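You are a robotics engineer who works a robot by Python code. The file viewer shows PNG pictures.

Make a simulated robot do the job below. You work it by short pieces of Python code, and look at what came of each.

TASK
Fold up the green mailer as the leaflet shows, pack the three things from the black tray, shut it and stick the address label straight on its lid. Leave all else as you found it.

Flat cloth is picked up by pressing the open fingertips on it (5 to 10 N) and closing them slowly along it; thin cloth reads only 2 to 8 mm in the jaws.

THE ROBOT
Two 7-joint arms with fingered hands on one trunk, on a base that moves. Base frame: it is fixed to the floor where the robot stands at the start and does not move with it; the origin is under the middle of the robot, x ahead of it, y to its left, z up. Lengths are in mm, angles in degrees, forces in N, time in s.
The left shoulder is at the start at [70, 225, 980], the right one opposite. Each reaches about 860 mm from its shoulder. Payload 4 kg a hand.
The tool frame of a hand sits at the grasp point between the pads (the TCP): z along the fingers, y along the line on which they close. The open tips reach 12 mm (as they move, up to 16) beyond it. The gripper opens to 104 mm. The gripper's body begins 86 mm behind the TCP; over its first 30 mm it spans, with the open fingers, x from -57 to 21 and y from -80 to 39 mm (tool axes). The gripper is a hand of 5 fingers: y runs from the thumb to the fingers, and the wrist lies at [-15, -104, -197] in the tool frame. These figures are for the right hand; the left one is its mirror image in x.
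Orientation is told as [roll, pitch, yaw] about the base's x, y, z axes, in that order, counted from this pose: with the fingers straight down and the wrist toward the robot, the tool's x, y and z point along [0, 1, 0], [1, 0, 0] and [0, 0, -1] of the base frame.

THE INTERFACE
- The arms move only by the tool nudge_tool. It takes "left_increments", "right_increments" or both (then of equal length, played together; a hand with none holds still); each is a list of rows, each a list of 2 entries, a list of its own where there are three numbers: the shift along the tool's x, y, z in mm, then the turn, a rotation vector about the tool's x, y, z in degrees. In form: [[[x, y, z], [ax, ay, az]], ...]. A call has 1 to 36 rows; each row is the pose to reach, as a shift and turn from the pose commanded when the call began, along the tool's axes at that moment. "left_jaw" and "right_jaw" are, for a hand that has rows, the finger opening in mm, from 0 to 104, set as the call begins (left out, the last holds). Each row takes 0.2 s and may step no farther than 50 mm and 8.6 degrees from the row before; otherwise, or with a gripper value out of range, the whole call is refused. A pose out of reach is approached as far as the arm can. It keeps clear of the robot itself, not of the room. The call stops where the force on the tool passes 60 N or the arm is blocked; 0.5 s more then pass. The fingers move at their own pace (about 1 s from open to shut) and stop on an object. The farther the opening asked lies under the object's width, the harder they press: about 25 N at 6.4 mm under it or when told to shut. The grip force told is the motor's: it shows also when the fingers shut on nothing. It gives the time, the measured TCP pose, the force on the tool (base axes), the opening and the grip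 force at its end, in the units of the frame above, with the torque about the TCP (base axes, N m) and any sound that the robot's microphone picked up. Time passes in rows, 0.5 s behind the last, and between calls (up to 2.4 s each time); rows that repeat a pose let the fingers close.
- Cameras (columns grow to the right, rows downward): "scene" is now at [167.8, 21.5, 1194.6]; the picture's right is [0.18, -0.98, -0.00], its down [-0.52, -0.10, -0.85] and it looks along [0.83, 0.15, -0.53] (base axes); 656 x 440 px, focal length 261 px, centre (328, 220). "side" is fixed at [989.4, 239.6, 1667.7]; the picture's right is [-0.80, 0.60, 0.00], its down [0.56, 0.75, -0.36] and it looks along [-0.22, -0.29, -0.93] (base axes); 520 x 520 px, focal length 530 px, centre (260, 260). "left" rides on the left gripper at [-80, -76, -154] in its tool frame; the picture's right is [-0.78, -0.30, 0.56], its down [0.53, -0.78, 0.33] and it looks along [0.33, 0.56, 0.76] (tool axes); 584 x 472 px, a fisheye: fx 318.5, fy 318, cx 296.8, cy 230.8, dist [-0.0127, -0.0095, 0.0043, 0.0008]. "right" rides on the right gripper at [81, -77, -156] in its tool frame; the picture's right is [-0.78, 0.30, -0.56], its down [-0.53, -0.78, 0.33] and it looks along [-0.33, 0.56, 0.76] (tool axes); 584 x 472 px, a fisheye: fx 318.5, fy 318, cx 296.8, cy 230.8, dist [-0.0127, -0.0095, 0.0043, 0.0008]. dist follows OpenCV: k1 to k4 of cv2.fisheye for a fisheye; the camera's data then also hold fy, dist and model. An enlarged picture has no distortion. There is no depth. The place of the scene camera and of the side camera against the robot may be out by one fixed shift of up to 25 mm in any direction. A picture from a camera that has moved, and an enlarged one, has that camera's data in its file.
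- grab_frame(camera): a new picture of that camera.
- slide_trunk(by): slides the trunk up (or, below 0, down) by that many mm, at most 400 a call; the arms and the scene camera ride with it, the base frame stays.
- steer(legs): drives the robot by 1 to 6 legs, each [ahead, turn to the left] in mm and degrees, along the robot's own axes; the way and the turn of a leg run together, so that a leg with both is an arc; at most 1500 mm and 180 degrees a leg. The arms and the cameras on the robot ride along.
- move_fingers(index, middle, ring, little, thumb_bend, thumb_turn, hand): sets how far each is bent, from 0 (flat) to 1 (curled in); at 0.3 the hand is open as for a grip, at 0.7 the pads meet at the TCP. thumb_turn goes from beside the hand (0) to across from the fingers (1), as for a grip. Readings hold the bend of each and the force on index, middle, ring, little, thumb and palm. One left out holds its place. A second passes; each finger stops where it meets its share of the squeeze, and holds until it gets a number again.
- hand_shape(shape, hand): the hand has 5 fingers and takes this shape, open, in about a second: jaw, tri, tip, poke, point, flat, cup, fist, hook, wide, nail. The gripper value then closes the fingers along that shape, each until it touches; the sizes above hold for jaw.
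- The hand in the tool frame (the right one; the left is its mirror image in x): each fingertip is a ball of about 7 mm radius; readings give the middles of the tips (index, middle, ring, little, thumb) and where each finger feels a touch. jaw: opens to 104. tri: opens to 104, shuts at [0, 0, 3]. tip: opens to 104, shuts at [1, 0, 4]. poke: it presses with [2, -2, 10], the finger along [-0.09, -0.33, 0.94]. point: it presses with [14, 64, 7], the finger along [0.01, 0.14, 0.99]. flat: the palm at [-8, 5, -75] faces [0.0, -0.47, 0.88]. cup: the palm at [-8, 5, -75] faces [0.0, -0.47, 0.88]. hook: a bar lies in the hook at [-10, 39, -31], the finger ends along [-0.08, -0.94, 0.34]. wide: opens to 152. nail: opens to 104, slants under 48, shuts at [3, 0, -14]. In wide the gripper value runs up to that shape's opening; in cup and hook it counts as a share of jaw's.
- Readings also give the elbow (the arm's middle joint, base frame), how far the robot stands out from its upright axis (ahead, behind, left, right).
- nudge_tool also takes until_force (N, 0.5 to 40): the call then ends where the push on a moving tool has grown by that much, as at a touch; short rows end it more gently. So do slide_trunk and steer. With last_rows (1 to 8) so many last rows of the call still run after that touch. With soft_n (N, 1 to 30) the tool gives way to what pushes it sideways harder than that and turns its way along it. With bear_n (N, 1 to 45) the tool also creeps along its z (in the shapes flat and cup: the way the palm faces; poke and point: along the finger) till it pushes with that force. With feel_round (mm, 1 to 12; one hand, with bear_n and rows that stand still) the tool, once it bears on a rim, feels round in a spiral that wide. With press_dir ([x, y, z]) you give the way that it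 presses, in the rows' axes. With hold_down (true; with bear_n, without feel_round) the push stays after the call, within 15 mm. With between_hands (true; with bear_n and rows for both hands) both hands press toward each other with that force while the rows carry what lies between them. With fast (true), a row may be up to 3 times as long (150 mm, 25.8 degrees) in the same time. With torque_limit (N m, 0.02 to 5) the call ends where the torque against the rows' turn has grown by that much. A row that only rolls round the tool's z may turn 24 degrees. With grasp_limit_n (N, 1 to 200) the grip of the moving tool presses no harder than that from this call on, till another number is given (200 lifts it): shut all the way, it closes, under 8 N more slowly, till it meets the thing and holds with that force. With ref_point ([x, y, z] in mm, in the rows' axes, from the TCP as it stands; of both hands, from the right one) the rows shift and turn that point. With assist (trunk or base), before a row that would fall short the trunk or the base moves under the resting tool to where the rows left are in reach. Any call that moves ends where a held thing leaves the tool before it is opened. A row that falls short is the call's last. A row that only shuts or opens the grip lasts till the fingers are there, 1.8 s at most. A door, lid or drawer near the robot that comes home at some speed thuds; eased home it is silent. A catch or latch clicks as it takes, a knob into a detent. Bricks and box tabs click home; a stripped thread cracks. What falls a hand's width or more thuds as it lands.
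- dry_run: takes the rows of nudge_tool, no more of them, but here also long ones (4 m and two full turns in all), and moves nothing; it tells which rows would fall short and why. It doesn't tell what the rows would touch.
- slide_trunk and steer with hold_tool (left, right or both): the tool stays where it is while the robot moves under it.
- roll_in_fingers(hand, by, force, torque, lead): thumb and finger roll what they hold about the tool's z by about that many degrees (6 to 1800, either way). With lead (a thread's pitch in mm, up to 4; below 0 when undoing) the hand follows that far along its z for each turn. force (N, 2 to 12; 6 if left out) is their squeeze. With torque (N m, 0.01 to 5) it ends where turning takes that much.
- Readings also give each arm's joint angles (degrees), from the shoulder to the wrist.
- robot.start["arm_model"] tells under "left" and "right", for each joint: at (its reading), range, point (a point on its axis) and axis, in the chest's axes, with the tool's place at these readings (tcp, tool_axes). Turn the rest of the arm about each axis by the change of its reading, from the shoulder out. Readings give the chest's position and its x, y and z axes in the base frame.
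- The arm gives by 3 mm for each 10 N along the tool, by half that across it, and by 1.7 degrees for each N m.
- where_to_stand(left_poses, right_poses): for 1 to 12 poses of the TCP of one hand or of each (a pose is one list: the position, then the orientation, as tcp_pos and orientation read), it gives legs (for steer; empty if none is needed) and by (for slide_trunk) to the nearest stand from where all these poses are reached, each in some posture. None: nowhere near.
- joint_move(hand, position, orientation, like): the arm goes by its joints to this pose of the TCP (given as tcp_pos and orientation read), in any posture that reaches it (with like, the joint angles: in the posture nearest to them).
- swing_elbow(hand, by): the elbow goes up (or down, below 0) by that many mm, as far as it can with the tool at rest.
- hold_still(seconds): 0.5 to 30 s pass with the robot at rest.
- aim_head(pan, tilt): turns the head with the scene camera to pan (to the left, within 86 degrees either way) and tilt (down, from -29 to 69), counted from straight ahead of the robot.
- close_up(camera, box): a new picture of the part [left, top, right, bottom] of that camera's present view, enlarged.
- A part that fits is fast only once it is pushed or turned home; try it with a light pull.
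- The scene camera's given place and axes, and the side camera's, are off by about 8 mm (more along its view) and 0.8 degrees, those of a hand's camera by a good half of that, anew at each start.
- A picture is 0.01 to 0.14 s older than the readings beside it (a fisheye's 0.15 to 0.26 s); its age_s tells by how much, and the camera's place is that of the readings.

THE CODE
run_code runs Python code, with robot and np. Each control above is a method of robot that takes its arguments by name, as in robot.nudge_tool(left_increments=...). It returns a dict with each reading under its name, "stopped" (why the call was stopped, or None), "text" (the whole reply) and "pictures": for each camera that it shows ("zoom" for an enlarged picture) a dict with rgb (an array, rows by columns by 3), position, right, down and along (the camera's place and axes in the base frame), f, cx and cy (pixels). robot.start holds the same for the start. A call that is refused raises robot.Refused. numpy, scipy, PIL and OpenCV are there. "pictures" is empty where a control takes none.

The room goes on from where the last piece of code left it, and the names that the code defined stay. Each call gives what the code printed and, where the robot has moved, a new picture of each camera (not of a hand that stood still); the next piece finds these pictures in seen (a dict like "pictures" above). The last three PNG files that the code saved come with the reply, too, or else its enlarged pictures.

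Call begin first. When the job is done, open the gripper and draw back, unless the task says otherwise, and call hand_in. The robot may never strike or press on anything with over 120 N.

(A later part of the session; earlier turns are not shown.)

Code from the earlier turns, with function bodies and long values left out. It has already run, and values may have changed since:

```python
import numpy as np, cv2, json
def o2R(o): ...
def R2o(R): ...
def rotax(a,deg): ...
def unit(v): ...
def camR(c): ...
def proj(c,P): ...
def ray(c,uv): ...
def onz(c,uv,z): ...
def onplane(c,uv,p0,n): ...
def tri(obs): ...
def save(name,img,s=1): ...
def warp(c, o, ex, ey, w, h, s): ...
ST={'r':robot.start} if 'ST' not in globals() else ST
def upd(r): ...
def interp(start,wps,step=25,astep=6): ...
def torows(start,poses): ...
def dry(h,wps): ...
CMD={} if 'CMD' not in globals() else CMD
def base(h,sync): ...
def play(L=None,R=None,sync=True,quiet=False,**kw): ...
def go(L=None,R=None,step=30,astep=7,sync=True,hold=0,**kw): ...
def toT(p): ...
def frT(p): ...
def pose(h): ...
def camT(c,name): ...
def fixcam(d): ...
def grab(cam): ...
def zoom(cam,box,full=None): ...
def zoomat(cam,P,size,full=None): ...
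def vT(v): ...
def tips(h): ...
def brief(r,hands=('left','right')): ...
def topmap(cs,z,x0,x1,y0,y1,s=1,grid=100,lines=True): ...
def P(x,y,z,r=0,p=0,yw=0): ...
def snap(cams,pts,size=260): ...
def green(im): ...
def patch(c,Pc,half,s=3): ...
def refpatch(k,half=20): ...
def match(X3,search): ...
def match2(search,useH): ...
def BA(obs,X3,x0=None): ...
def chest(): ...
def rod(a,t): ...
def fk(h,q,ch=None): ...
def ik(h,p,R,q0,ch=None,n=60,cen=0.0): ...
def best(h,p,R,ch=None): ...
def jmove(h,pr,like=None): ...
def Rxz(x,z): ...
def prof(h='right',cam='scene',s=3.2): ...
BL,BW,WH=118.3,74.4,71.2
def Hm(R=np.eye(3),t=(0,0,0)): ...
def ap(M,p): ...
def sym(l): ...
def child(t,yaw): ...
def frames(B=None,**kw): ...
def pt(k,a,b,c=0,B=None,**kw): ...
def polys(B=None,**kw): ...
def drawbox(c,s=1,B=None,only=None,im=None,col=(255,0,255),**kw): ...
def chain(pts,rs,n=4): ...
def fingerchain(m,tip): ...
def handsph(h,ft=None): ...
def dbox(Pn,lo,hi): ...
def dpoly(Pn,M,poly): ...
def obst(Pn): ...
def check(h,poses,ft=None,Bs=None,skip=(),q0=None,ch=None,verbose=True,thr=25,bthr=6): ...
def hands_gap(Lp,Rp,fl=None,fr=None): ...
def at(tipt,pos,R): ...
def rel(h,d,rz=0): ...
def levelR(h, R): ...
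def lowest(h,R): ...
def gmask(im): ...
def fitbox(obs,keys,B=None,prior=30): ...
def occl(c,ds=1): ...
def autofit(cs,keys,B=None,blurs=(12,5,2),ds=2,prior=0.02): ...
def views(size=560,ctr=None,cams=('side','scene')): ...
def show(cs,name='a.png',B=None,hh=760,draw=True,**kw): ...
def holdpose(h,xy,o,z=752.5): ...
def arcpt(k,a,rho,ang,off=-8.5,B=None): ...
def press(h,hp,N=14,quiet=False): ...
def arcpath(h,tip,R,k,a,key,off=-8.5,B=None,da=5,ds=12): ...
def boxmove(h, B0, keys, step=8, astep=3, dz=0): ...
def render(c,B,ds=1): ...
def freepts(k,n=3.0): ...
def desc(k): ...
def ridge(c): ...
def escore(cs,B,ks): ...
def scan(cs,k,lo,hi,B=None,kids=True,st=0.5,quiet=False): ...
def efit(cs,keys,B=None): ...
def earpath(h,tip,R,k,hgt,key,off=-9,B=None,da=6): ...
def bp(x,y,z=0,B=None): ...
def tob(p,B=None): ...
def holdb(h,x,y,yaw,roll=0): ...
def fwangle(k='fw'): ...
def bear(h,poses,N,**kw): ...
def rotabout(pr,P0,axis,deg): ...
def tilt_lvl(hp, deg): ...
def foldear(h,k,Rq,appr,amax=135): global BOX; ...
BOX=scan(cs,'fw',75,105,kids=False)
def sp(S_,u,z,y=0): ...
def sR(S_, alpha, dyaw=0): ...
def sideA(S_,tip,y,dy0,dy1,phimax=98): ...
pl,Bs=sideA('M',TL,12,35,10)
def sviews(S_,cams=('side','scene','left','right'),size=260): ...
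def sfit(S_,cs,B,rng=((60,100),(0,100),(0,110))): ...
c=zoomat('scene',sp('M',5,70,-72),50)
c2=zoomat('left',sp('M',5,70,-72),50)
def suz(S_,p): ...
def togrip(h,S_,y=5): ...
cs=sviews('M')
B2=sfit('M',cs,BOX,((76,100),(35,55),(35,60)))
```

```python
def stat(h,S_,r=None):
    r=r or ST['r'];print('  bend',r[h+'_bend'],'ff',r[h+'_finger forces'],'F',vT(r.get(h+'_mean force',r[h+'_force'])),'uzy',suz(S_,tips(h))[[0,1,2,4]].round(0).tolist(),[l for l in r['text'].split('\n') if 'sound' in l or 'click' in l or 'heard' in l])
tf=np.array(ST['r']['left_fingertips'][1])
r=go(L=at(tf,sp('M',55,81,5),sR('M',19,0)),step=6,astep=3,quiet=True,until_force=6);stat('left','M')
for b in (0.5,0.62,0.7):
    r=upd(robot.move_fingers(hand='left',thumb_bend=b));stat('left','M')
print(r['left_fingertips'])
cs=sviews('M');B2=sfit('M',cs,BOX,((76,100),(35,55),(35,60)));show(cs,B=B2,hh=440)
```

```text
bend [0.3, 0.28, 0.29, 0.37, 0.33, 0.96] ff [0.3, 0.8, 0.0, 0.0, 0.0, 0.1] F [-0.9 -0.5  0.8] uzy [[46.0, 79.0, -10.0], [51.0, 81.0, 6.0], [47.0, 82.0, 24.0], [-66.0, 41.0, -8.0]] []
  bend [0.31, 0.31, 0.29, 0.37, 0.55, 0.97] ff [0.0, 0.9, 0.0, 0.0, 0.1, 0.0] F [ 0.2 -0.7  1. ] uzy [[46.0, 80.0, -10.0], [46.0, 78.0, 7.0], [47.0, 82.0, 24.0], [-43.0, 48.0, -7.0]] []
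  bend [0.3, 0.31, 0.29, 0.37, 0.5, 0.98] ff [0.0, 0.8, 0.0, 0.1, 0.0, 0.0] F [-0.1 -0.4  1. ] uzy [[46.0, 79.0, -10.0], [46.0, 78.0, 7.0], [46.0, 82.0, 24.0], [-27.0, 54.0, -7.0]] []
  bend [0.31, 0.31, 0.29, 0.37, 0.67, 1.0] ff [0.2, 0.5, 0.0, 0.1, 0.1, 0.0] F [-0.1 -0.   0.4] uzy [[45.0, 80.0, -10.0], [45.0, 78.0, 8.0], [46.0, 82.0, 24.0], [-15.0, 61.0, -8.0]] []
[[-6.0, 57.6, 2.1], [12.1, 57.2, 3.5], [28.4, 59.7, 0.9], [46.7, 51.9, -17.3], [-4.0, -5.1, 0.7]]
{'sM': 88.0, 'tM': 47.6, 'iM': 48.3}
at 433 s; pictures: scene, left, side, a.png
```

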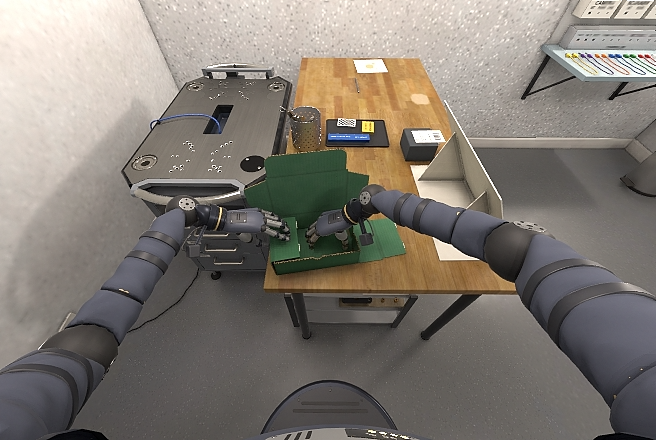

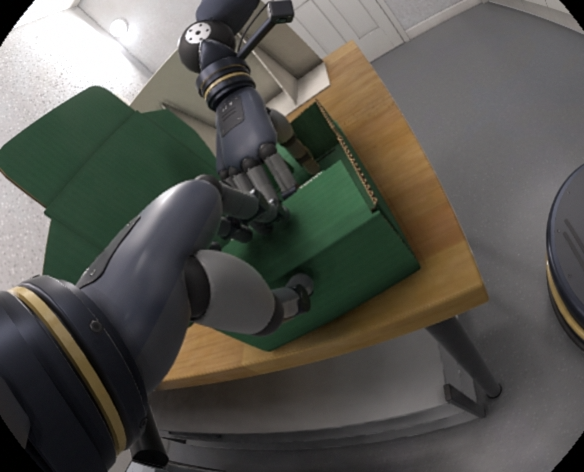

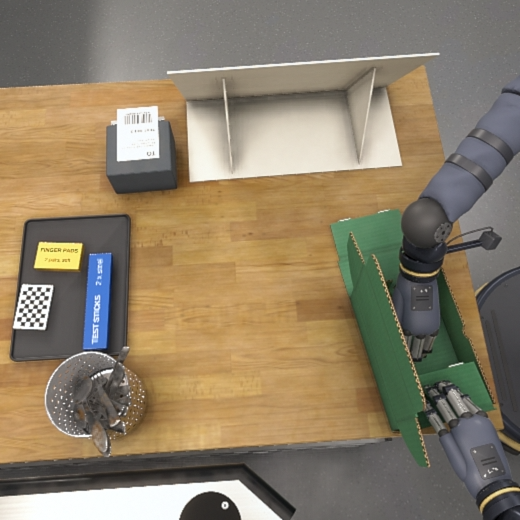

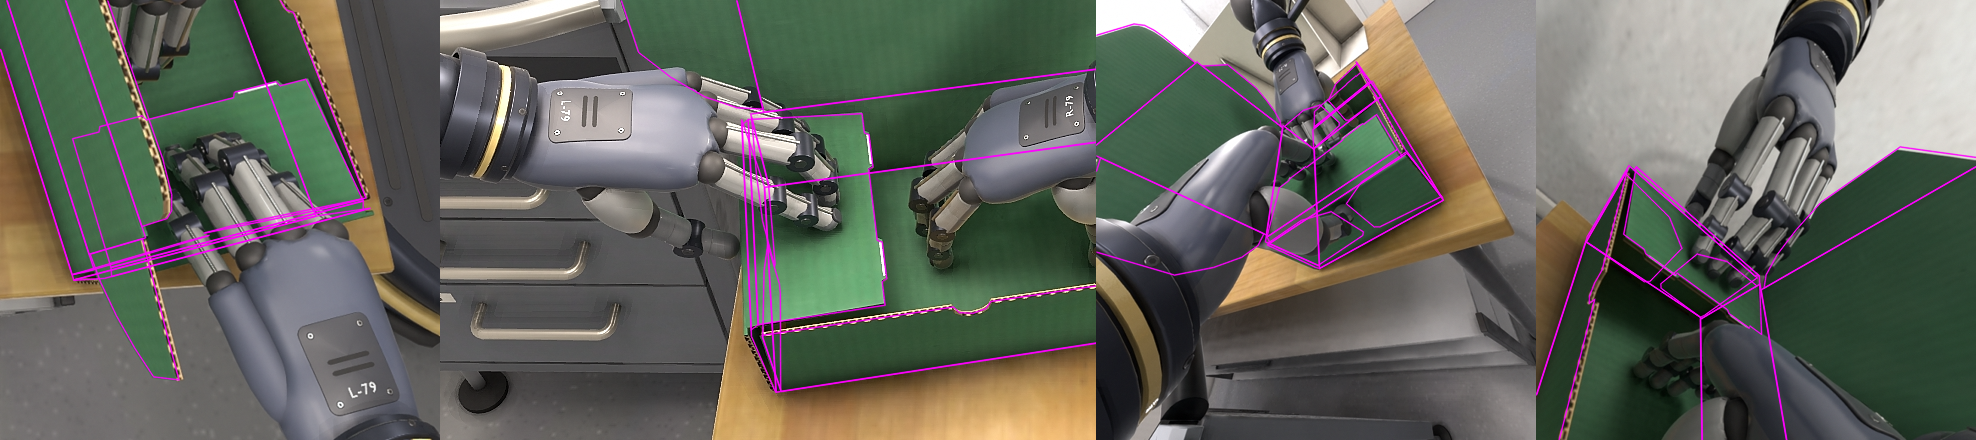

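```python
def thumbto(h,S_,u,z,al,y=-7,**kw):
    K='L' if h=='left' else 'R';tt=np.array(ST['r'][h+'_fingertips'][4])
    r=go(**{K:at(tt,sp(S_,u,z,y),sR(S_,al,0))},step=4,astep=2.5,quiet=True,hold=2,until_force=kw.get('uf',8));stat(h,S_);return r
def curl(h,S_,b):
    r=upd(robot.move_fingers(hand=h,index=b,middle=b,ring=b,little=b));r=upd(robot.hold_still(seconds=0.5));stat(h,S_);return r
thumbto('left','M',-9.5,55,14)
thumbto('left','M',-9.5,52,2)
curl('left','M',0.37)
thumbto('left','M',-9.5,45,-7)
cs=sviews('M');B2=sfit('M',cs,BOX,((84,95),(60,80),(60,80)));show(cs,B=B2,hh=440)
```

```text
bend [0.29, 0.32, 0.29, 0.37, 0.71, 1.0] ff [0.0, 1.0, 0.1, 0.0, 0.0, 0.1] F [-0.3 -0.   0.9] uzy [[53.0, 70.0, -11.0], [51.0, 68.0, 5.0], [53.0, 72.0, 24.0], [-12.0, 53.0, -9.0]] []
  bend [0.3, 0.32, 0.29, 0.37, 0.71, 0.99] ff [0.0, 1.7, 0.1, 0.0, 0.7, 0.0] F [-0.1  0.2  1.7] uzy [[58.0, 54.0, -8.0], [56.0, 52.0, 8.0], [58.0, 56.0, 27.0], [-9.0, 52.0, -6.0]] []
  bend [0.3, 0.38, 0.37, 0.4, 0.71, 1.0] ff [0.0, 2.2, 0.1, 0.1, 1.2, 0.0] F [ 0.  -0.3  2. ] uzy [[59.0, 54.0, -9.0], [48.0, 52.0, 8.0], [51.0, 55.0, 25.0], [-7.0, 53.0, -7.0]] []
t=439.7 stop=stopped in row 6 (left hand): the held thing left the tool; the commanded pose is now the measured one
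 l p=[104.4 742.1 800.1] o=[  0.5   6.4 -79.3] F=[ 0.6 -2.   1.7] T=[-0.07, -0.06, 0.0] w=52.1 g=0.9 ff=[0.0, 2.2, 0.0, 0.0, 0.0, 0.0] q=[33, 28, -37, 78, 66, -75, -58] el=[-183, 942, 1010]
  > left_mean force: [0.31, -1.27, 3.38]
  > left_touch: [-, [11.3, 44.1, 9.0], -, -, -]
  > right_mean force: [0.58, -0.11, 22.01]
  > right_still pressing with: 22
  > right_touch: [-, [-7.3, 50.7, 12.9], -, -, [4.3, -55.3, 10.2]]
  > stopped in row 6 (left hand): the held thing left the tool; the commanded pose is now the measured one
  bend [0.3, 0.4, 0.37, 0.4, 0.72, 1.0] ff [0.0, 2.2, 0.0, 0.0, 0.0, 0.0] F [ 1.  -0.9  3.4] uzy [[56.0, 40.0, -8.0], [44.0, 41.0, 9.0], [48.0, 42.0, 27.0], [-11.0, 47.0, -6.0]] []
{'sM': 91.7, 'tM': 89.4, 'iM': 47.4}
at 440 s; pictures: scene, left, side, a.png
```

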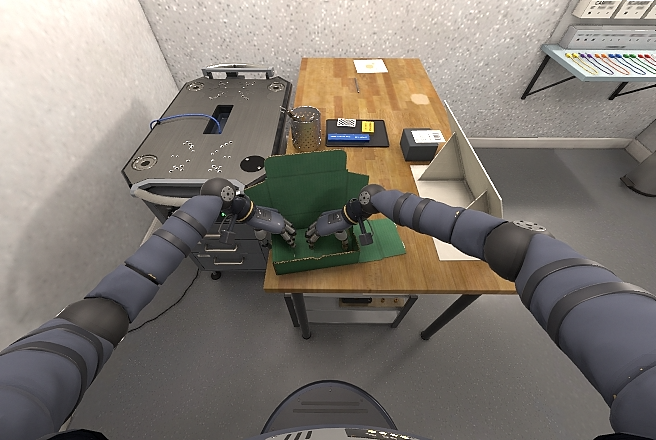

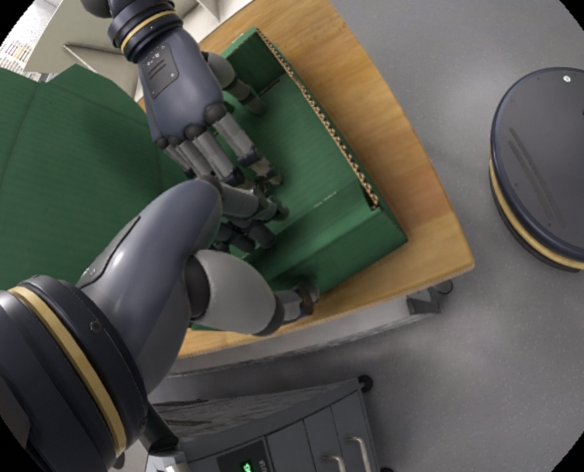

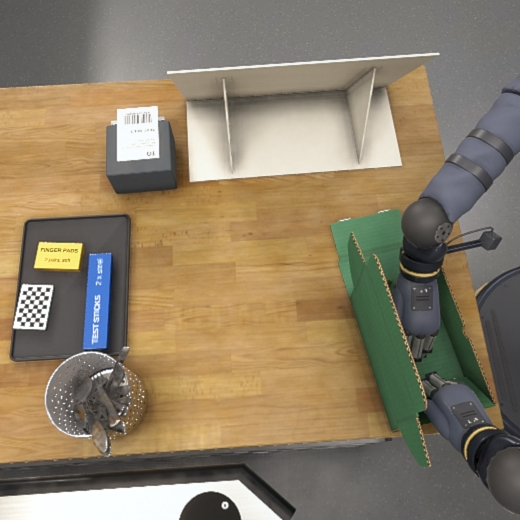

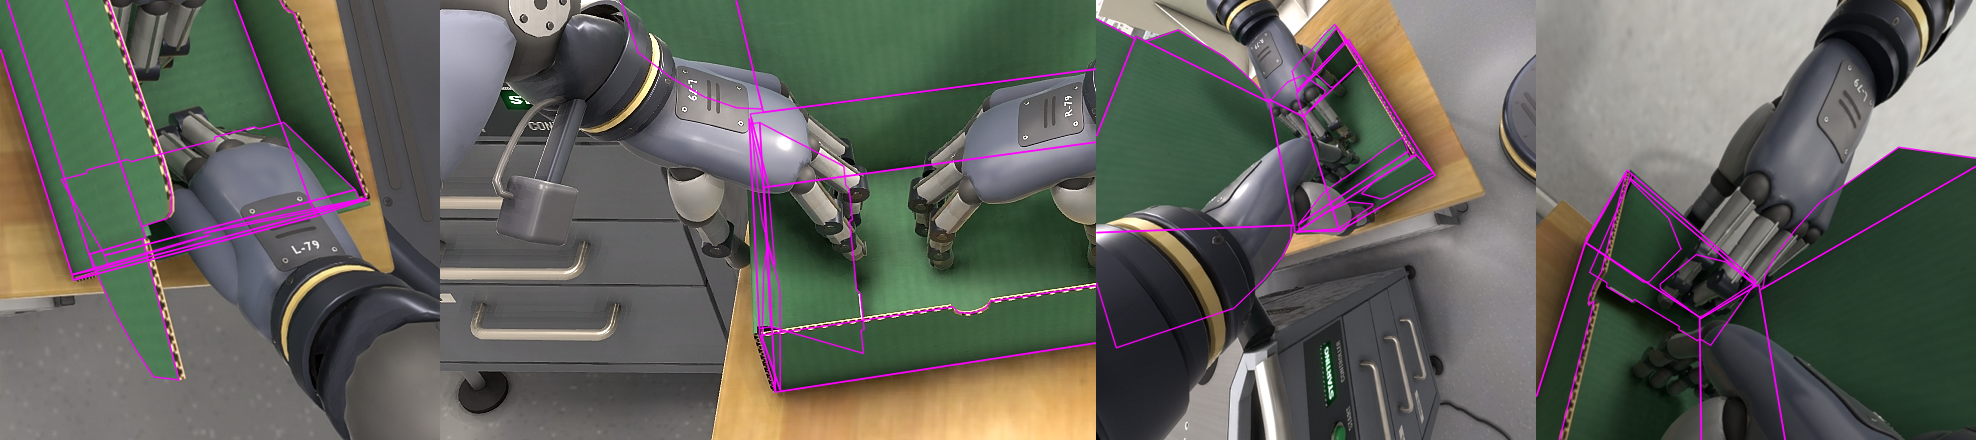

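```python
curl('left','M',0.45)
thumbto('left','M',-9.0,38,-9)
curl('left','M',0.52)
cs=sviews('M');B2=sfit('M',cs,BOX,((86,95),(72,90),(72,90)));show(cs,B=B2,hh=440)
c=zoomat('right',sp('M',15,8,0),150);c2=zoomat('scene',sp('M',15,8,10),130);show([c,c2],'b.png',hh=640,draw=False)
```

```text
bend [0.44, 0.45, 0.44, 0.45, 0.69, 1.0] ff [0.8, 2.1, 0.0, 0.0, 0.0, 0.0] F [ 0.4 -2.9  0.1] uzy [[37.0, 39.0, -9.0], [36.0, 39.0, 9.0], [38.0, 41.0, 25.0], [-12.0, 46.0, -7.0]] []
  bend [0.45, 0.48, 0.44, 0.45, 0.69, 1.0] ff [0.1, 2.3, 0.0, 0.0, 0.1, 0.0] F [-0.1 -1.4  2.2] uzy [[38.0, 30.0, -8.0], [34.0, 30.0, 9.0], [40.0, 32.0, 26.0], [-10.0, 39.0, -6.0]] []
  bend [0.53, 0.51, 0.52, 0.51, 0.69, 1.0] ff [1.6, 1.7, 0.1, 0.1, 0.0, 0.1] F [-0.2 -1.8  1.1] uzy [[28.0, 31.0, -9.0], [29.0, 29.0, 9.0], [29.0, 34.0, 26.0], [-10.0, 38.0, -7.0]] []
{'sM': 91.2, 'tM': 93.2, 'iM': 64.7}
at 445 s; pictures: scene, left, side, a.png, b.png
```

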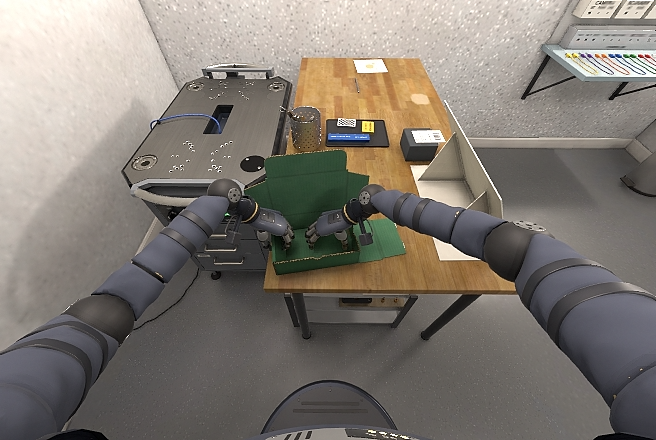

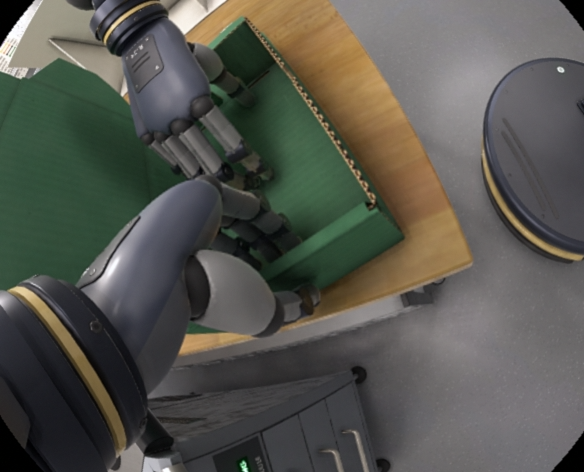

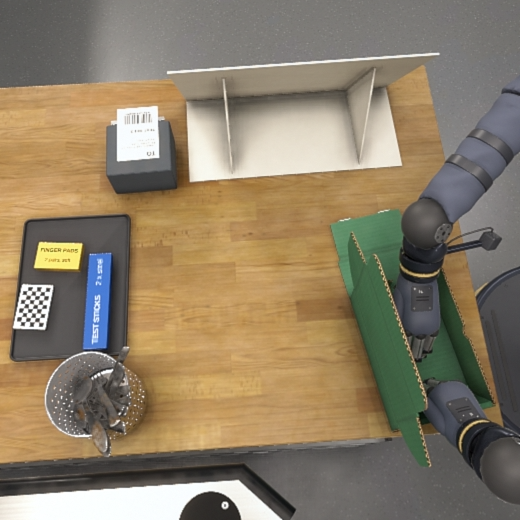

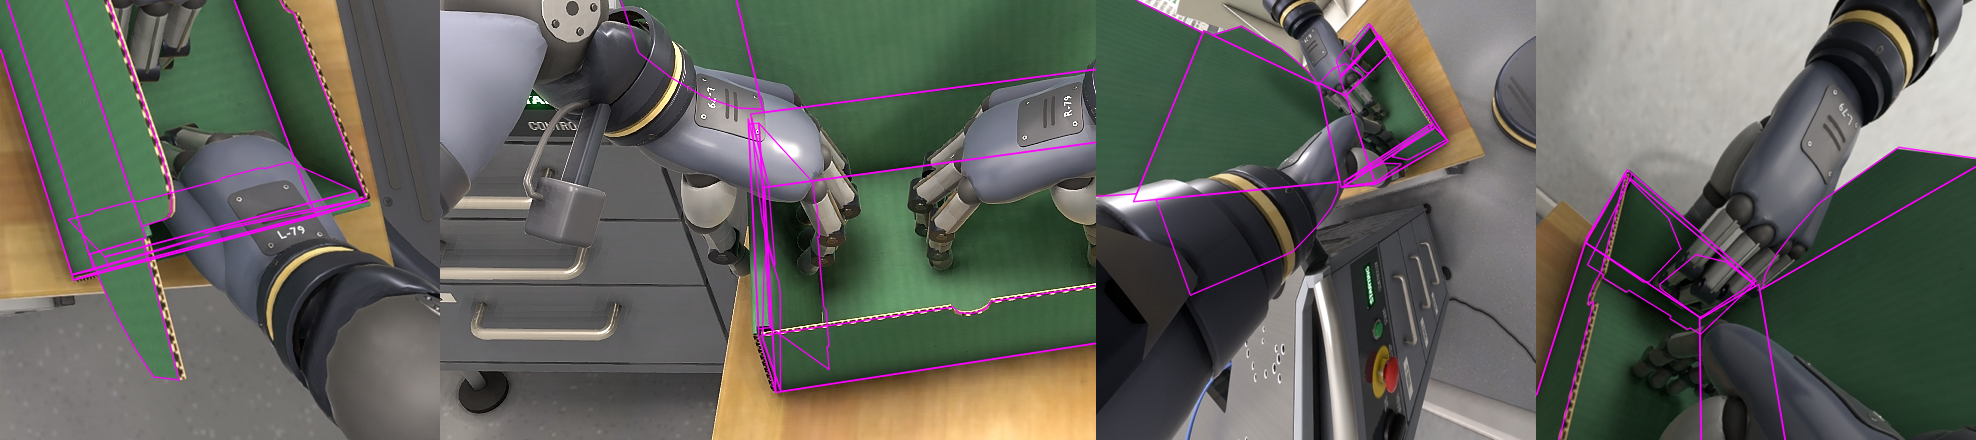

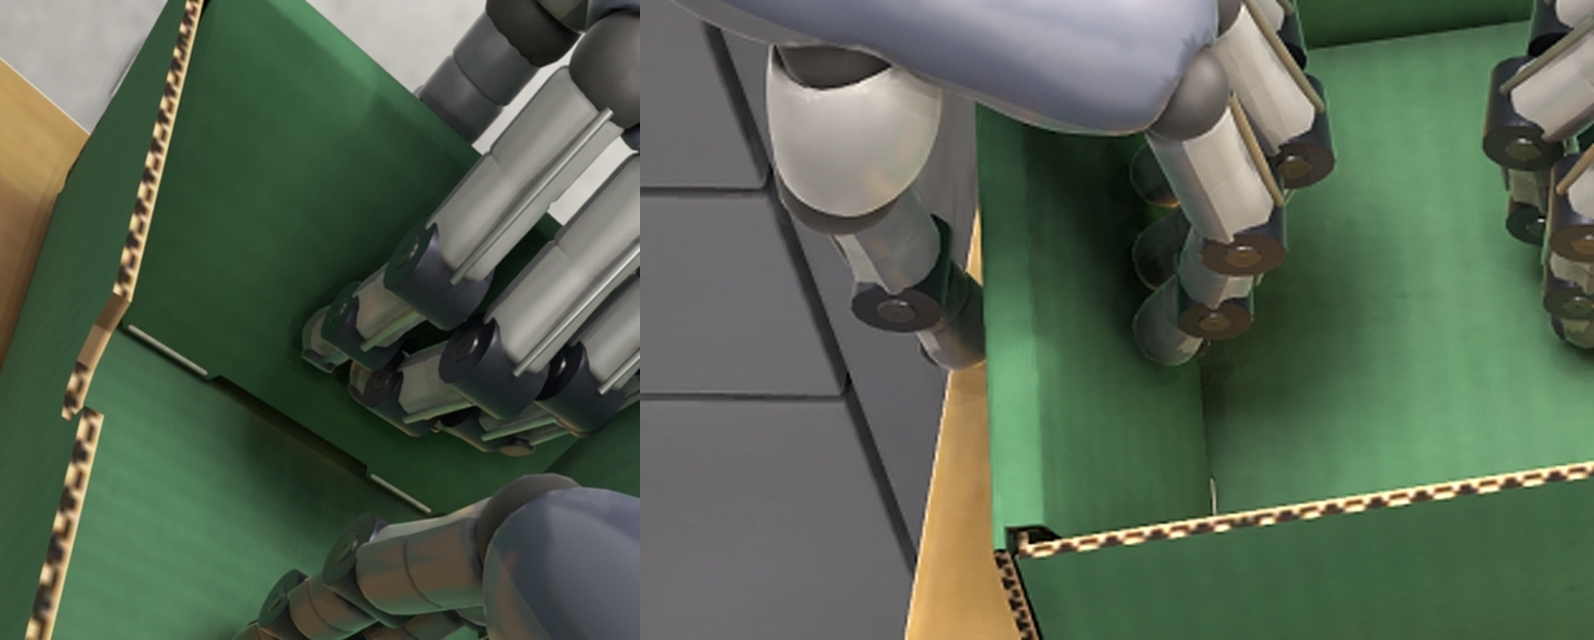

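```python
thumbto('left','M',-9.0,32,-7)
for b in (0.58,0.64,0.70):
    r=upd(robot.move_fingers(hand='left',index=b,middle=b,ring=b));brief(r,['left']);stat('left','M')
c=zoomat('right',sp('M',15,8,0),150);c2=zoomat('scene',sp('M',15,8,10),130);show([c,c2],'b.png',hh=640,draw=False)
```

```text
bend [0.51, 0.51, 0.52, 0.51, 0.7, 1.0] ff [0.6, 3.8, 0.0, 0.1, 5.3, 0.0] F [-0.4  0.9  1.9] uzy [[32.0, 27.0, -7.0], [30.0, 25.0, 9.0], [30.0, 29.0, 26.0], [-7.0, 33.0, -6.0]] []
t=447.1 stop=None
 l p=[103.6 740.1 786.3] o=[ -0.1   7.1 -79.8] F=[1.4 0.3 1.6] T=[-0.04, 0.04, -0.16] w=19.2 g=13.1 ff=[3.7, 4.6, 3.5, 0.0, 13.7, 0.0] q=[33, 27, -38, 75, 65, -74, -59] el=[-183, 934, 1009]
  > left_mean force: [0.77, -0.33, 0.34]
  > left_touch: [[-6.0, 22.4, 6.1], [11.9, 21.8, 7.1], [26.5, 20.5, 1.7], -, [-4.9, -3.5, 1.7]]
  > right_mean force: [-0.15, -0.63, 22.63]
  > right_still pressing with: 22
  > right_touch: [-, [-8.2, 51.1, 12.0], -, -, [4.2, -54.7, 9.8]]
  bend [0.55, 0.54, 0.57, 0.51, 0.72, 1.0] ff [3.7, 4.6, 3.5, 0.0, 13.7, 0.0] F [0.8 0.1 0.3] uzy [[26.0, 28.0, -9.0], [26.0, 27.0, 8.0], [25.0, 32.0, 25.0], [-9.0, 33.0, -7.0]] []
t=448.3 stop=None
 l p=[105.  735.6 788.2] o=[ -0.1   6.6 -79.8] F=[ 0.8 -5.7  4.1] T=[-0.12, -0.02, -0.16] w=20.3 g=9.6 ff=[3.7, 3.9, 3.9, 0.1, 6.9, 0.1] q=[33, 27, -38, 75, 66, -74, -59] el=[-179, 935, 1010]
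  > left_mean force: [-1.24, -4.34, 1.96]
  > left_touch: [[-7.1, 19.3, 8.5], [11.9, 18.2, 8.5], [28.6, 16.9, 5.2], -, [-4.1, -6.7, 4.5]]
  > right_mean force: [0.97, -0.36, 21.68]
  > right_still pressing with: 22
  > right_touch: [-, [-7.6, 51.1, 12.2], -, -, [4.2, -55.3, 9.3]]
  bend [0.55, 0.56, 0.58, 0.51, 0.7, 1.0] ff [3.7, 3.9, 3.9, 0.1, 6.9, 0.1] F [ 1.4 -4.3  2. ] uzy [[25.0, 27.0, -10.0], [26.0, 28.0, 9.0], [25.0, 31.0, 27.0], [-8.0, 35.0, -7.0]] []
t=449.2 stop=None
 l p=[106.2 733.  786.6] o=[  0.    6.6 -79.9] F=[ 2.5 -9.1  2. ] T=[-0.12, -0.11, -0.2] w=19.2 g=11.6 ff=[4.7, 5.5, 5.7, 0.1, 7.0, 0.0] q=[33, 27, -38, 75, 66, -74, -60] el=[-180, 931, 1004]
  > left_mean force: [-2.34, -6.21, 2.79]
  > left_touch: [[-6.5, 16.0, 7.7], [11.6, 15.8, 8.5], [28.3, 13.5, 5.5], -, [-3.4, -9.2, 3.0]]
  > right_mean force: [0.46, 0.26, 21.82]
  > right_still pressing with: 22
  > right_touch: [-, [-8.1, 51.1, 12.9], -, -, [3.7, -54.6, 10.7]]
  bend [0.58, 0.58, 0.6, 0.51, 0.67, 1.0] ff [4.7, 5.5, 5.7, 0.1, 7.0, 0.0] F [ 1.5 -6.5  2.8] uzy [[26.0, 27.0, -9.0], [26.0, 26.0, 10.0], [25.0, 29.0, 27.0], [-8.0, 33.0, -6.0]] []
at 449 s; pictures: scene, left, side, b.png
```

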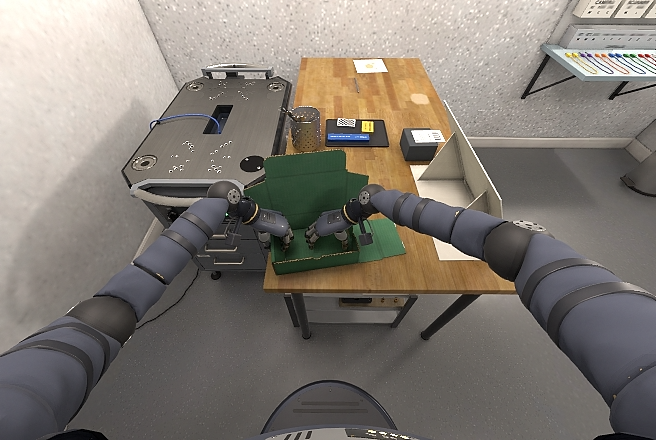

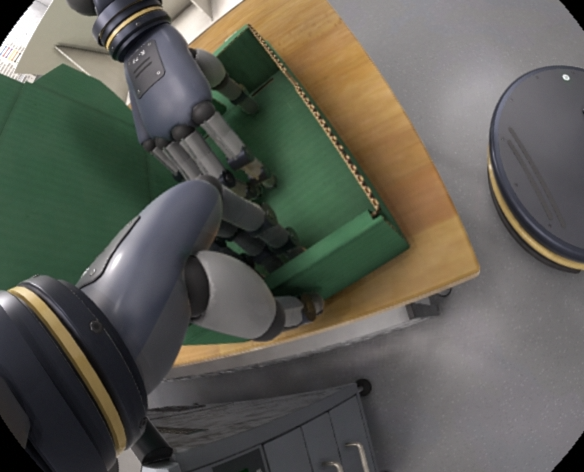

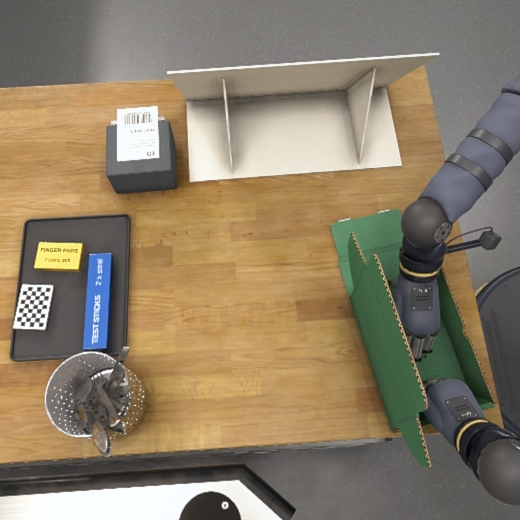

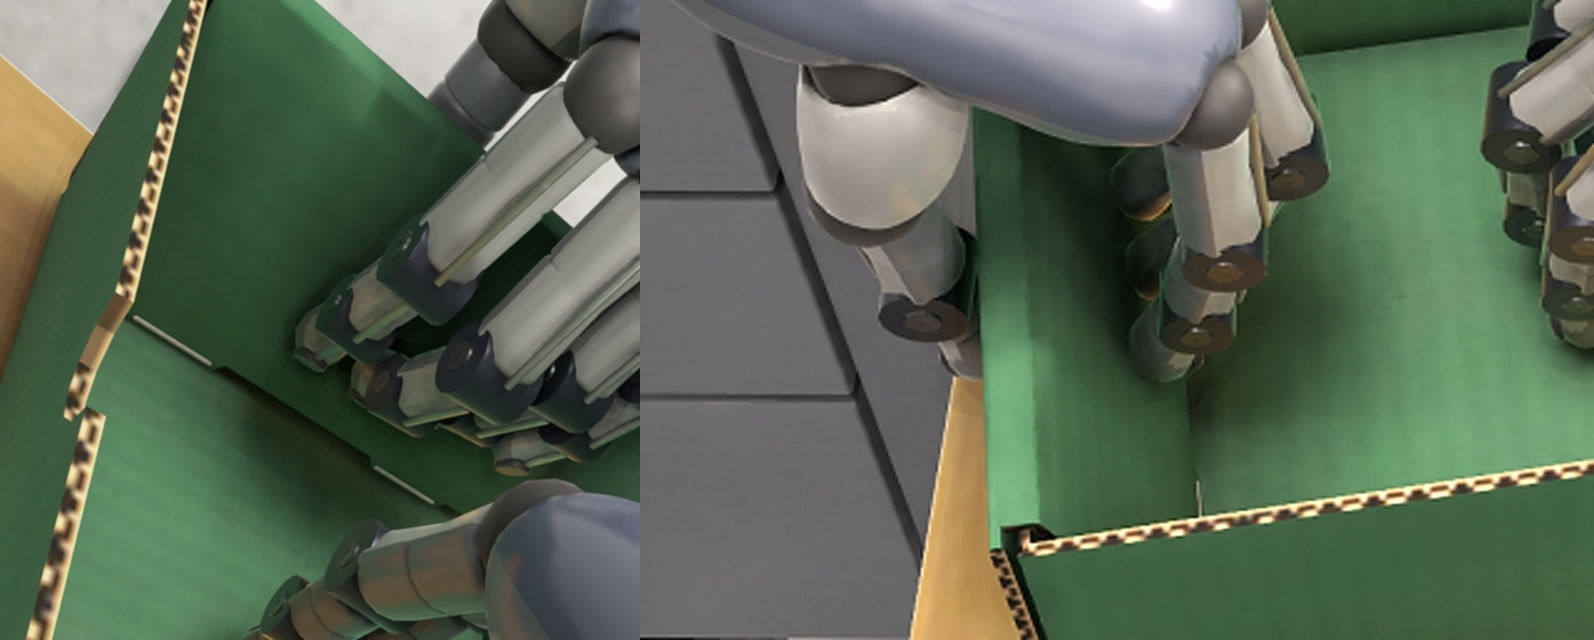

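```python
for i in range(3):
    r=go(L=rel('left',[0,0,2.5]),step=1.25,sync=False,hold=2,quiet=True);brief(r,['left']);stat('left','M')
c=zoomat('right',sp('M',15,8,0),150);c2=zoomat('scene',sp('M',15,8,10),130);show([c,c2],'b.png',hh=640,draw=False)
```

```text
t=450.1 stop=None
 l p=[105.8 733.3 786.9] o=[ -0.1   6.8 -80.1] F=[ 2.8 -8.1 -2.1] T=[-0.13, -0.1, -0.23] w=19.5 g=11.0 ff=[4.4, 5.1, 5.4, 0.0, 6.8, 0.0] q=[33, 27, -38, 76, 65, -74, -59] el=[-180, 931, 1004]
  > left_mean force: [-2.86, -8.63, -2.06]
  > left_touch: [[-6.8, 15.6, 7.8], [11.7, 16.5, 8.9], [27.8, 13.8, 4.4], -, [-4.1, -9.3, 2.7]]
  > right_mean force: [0.17, 1.09, 22.51]
  > right_still pressing with: 22
  > right_touch: [-, [-7.8, 51.2, 11.6], -, -, [3.8, -55.4, 9.8]]
  bend [0.58, 0.58, 0.6, 0.51, 0.67, 1.0] ff [4.4, 5.1, 5.4, 0.0, 6.8, 0.0] F [ 2.4 -8.8 -2.1] uzy [[25.0, 28.0, -9.0], [26.0, 26.0, 10.0], [25.0, 30.0, 27.0], [-8.0, 34.0, -6.0]] []
t=451.0 stop=None
 l p=[104.8 733.  786.5] o=[ -0.3   6.8 -80. ] F=[ 1.4 -8.8 -5.6] T=[-0.14, -0.06, -0.2] w=19.4 g=10.2 ff=[4.2, 4.5, 5.0, 0.0, 6.3, 0.0] q=[34, 27, -38, 76, 66, -74, -59] el=[-179, 929, 1006]
  > left_mean force: [-3.13, -8.29, -4.85]
  > left_touch: [[-7.1, 15.3, 7.8], [12.6, 16.9, 8.8], [28.6, 14.4, 4.4], -, [-4.1, -7.9, 2.7]]
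  > right_mean force: [-0.17, 1.36, 22.44]
  > right_still pressing with: 22
  > right_touch: [-, [-9.1, 50.4, 11.7], -, -, [3.8, -55.1, 10.2]]
  bend [0.58, 0.58, 0.6, 0.51, 0.67, 1.0] ff [4.2, 4.5, 5.0, 0.0, 6.3, 0.0] F [ 2.  -8.6 -4.8] uzy [[25.0, 27.0, -10.0], [26.0, 25.0, 9.0], [25.0, 29.0, 26.0], [-8.0, 33.0, -7.0]] []
t=451.9 stop=None
 l p=[104.5 735.7 788.4] o=[ -0.5   7.  -79.9] F=[ 1.8 -7.2 -6.7] T=[-0.09, 0.01, -0.16] w=18.1 g=7.7 ff=[3.7, 3.6, 3.9, 0.0, 5.3, 0.1] q=[34, 27, -38, 76, 66, -74, -59] el=[-181, 933, 1010]
  > left_mean force: [-2.96, -6.84, -7.02]
  > left_touch: [[-7.2, 15.2, 7.9], [12.0, 14.6, 9.7], [28.9, 12.6, 4.7], -, [-4.4, -6.6, 3.7]]
  > right_mean force: [-0.24, 1.26, 22.6]
  > right_still pressing with: 22
  > right_touch: [-, [-8.3, 50.1, 11.5], -, -, [4.1, -54.1, 10.8]]
  bend [0.58, 0.58, 0.6, 0.51, 0.67, 1.0] ff [3.7, 3.6, 3.9, 0.0, 5.3, 0.1] F [ 1.3 -7.3 -7. ] uzy [[23.0, 29.0, -10.0], [23.0, 27.0, 9.0], [22.0, 31.0, 26.0], [-10.0, 35.0, -7.0]] []
at 452 s; pictures: scene, left, side, b.png
```

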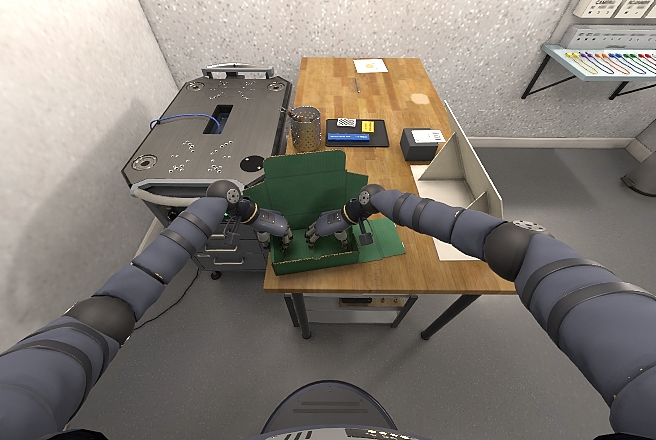

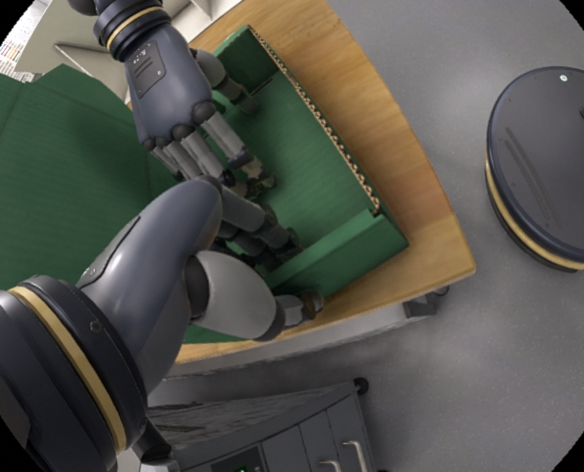

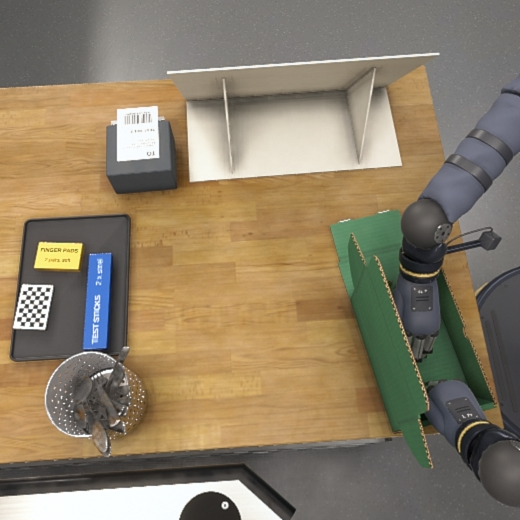

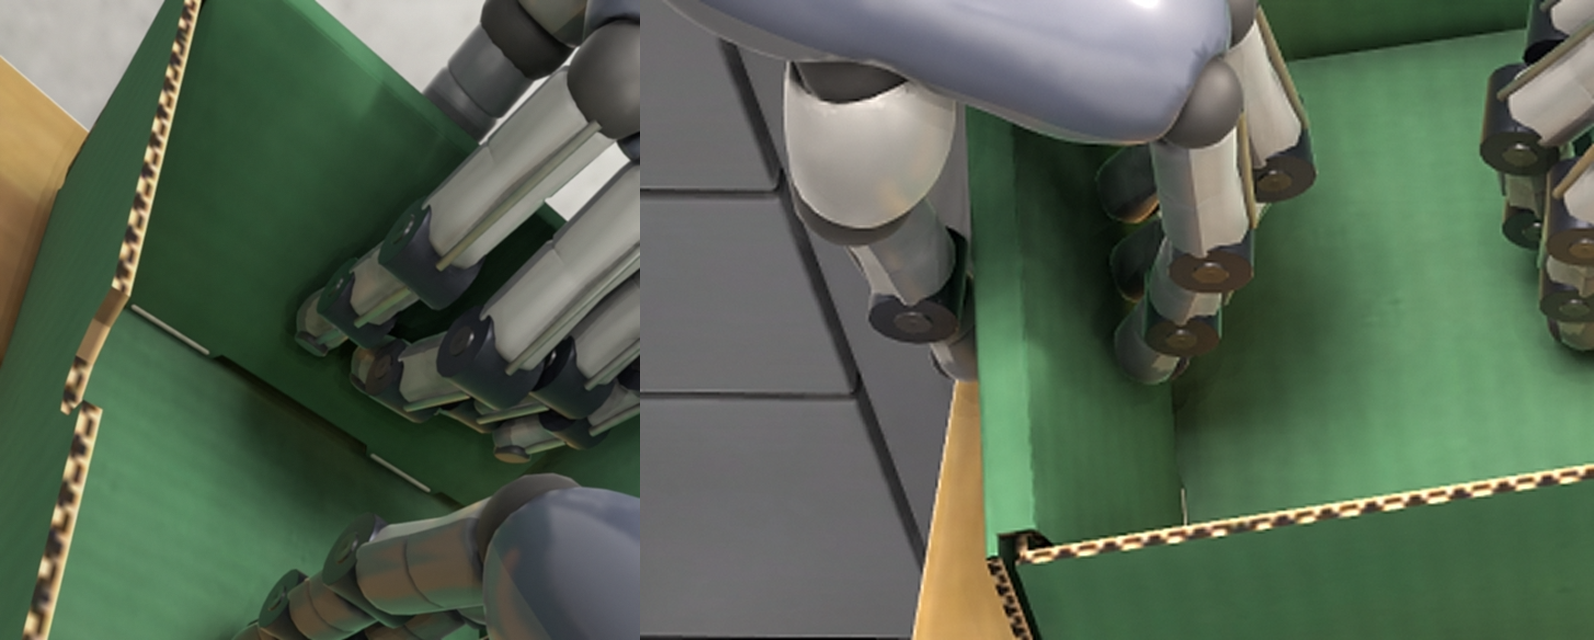

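```python
r=play(L=[CMD['left']]*2,sync=False,grasp_limit_n=200,quiet=True);stat('left','M')
r=upd(robot.move_fingers(hand='left',index=0.8,middle=0.8,ring=0.8,thumb_bend=0.85));brief(r,['left']);stat('left','M')
r=upd(robot.hold_still(seconds=1));brief(r,['left']);stat('left','M')
c=zoomat('right',sp('M',15,8,0),150);c2=zoomat('scene',sp('M',15,8,10),130);show([c,c2],'b.png',hh=640,draw=False)
```

```text
bend [0.58, 0.58, 0.6, 0.51, 0.73, 1.0] ff [4.6, 5.8, 5.1, 0.0, 13.6, 0.0] F [ 0.1 -5.3 -5.7] uzy [[20.0, 31.0, -10.0], [20.0, 28.0, 8.0], [19.0, 32.0, 25.0], [-9.0, 36.0, -7.0]] []
t=454.0 stop=None
 l p=[104.9 740.1 788.7] o=[ -0.4   7.3 -80. ] F=[-0.3  2.2 -7.7] T=[-0.03, 0.08, -0.33] w=8.1 g=14.1 ff=[3.8, 3.7, 5.0, 0.0, 14.8, 0.0] q=[34, 27, -38, 76, 66, -75, -59] el=[-183, 936, 1009]
  > left_mean force: [-1.05, 0.0, -6.46]
  > left_touch: [[-7.5, 10.5, 6.0], [10.9, 11.0, 6.6], [27.4, 9.6, 3.1], -, [-5.9, -1.1, 2.3]]
  > right_mean force: [-1.21, -0.58, 23.33]
  > right_still pressing with: 22
  > right_touch: [-, [-8.5, 47.7, 11.7], -, -, [4.0, -54.6, 11.6]]
  bend [0.62, 0.61, 0.64, 0.51, 0.71, 0.99] ff [3.8, 3.7, 5.0, 0.0, 14.8, 0.0] F [-0.9 -0.6 -6.5] uzy [[15.0, 30.0, -8.0], [15.0, 30.0, 10.0], [13.0, 33.0, 27.0], [-8.0, 35.0, -8.0]] []
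t=455.0 stop=None
 l p=[105.7 741.3 790.4] o=[ -0.3   7.4 -80. ] F=[-1.3  3.7 -7.3] T=[-0.04, 0.09, -0.28] w=6.7 g=12.5 ff=[3.1, 3.1, 4.7, 0.1, 14.5, 0.0] q=[34, 28, -38, 76, 65, -75, -59] el=[-183, 936, 1009]
  > left_mean force: [0.67, 2.61, -7.25]
  > left_touch: [[-6.2, 10.4, 5.5], [10.8, 10.6, 6.5], [28.6, 9.3, 1.5], -, [-6.2, -1.9, 2.3]]
  > right_mean force: [-2.77, -2.38, 22.61]
  > right_still pressing with: 22
  > right_touch: [-, [-8.9, 49.0, 12.0], -, -, [4.9, -52.9, 10.7]]
  bend [0.63, 0.62, 0.65, 0.51, 0.71, 0.99] ff [3.1, 3.1, 4.7, 0.1, 14.5, 0.0] F [-0.9  2.5 -7.2] uzy [[12.0, 33.0, -8.0], [13.0, 31.0, 11.0], [11.0, 36.0, 28.0], [-8.0, 38.0, -7.0]] []
at 455 s; pictures: scene, left, side, b.png
```

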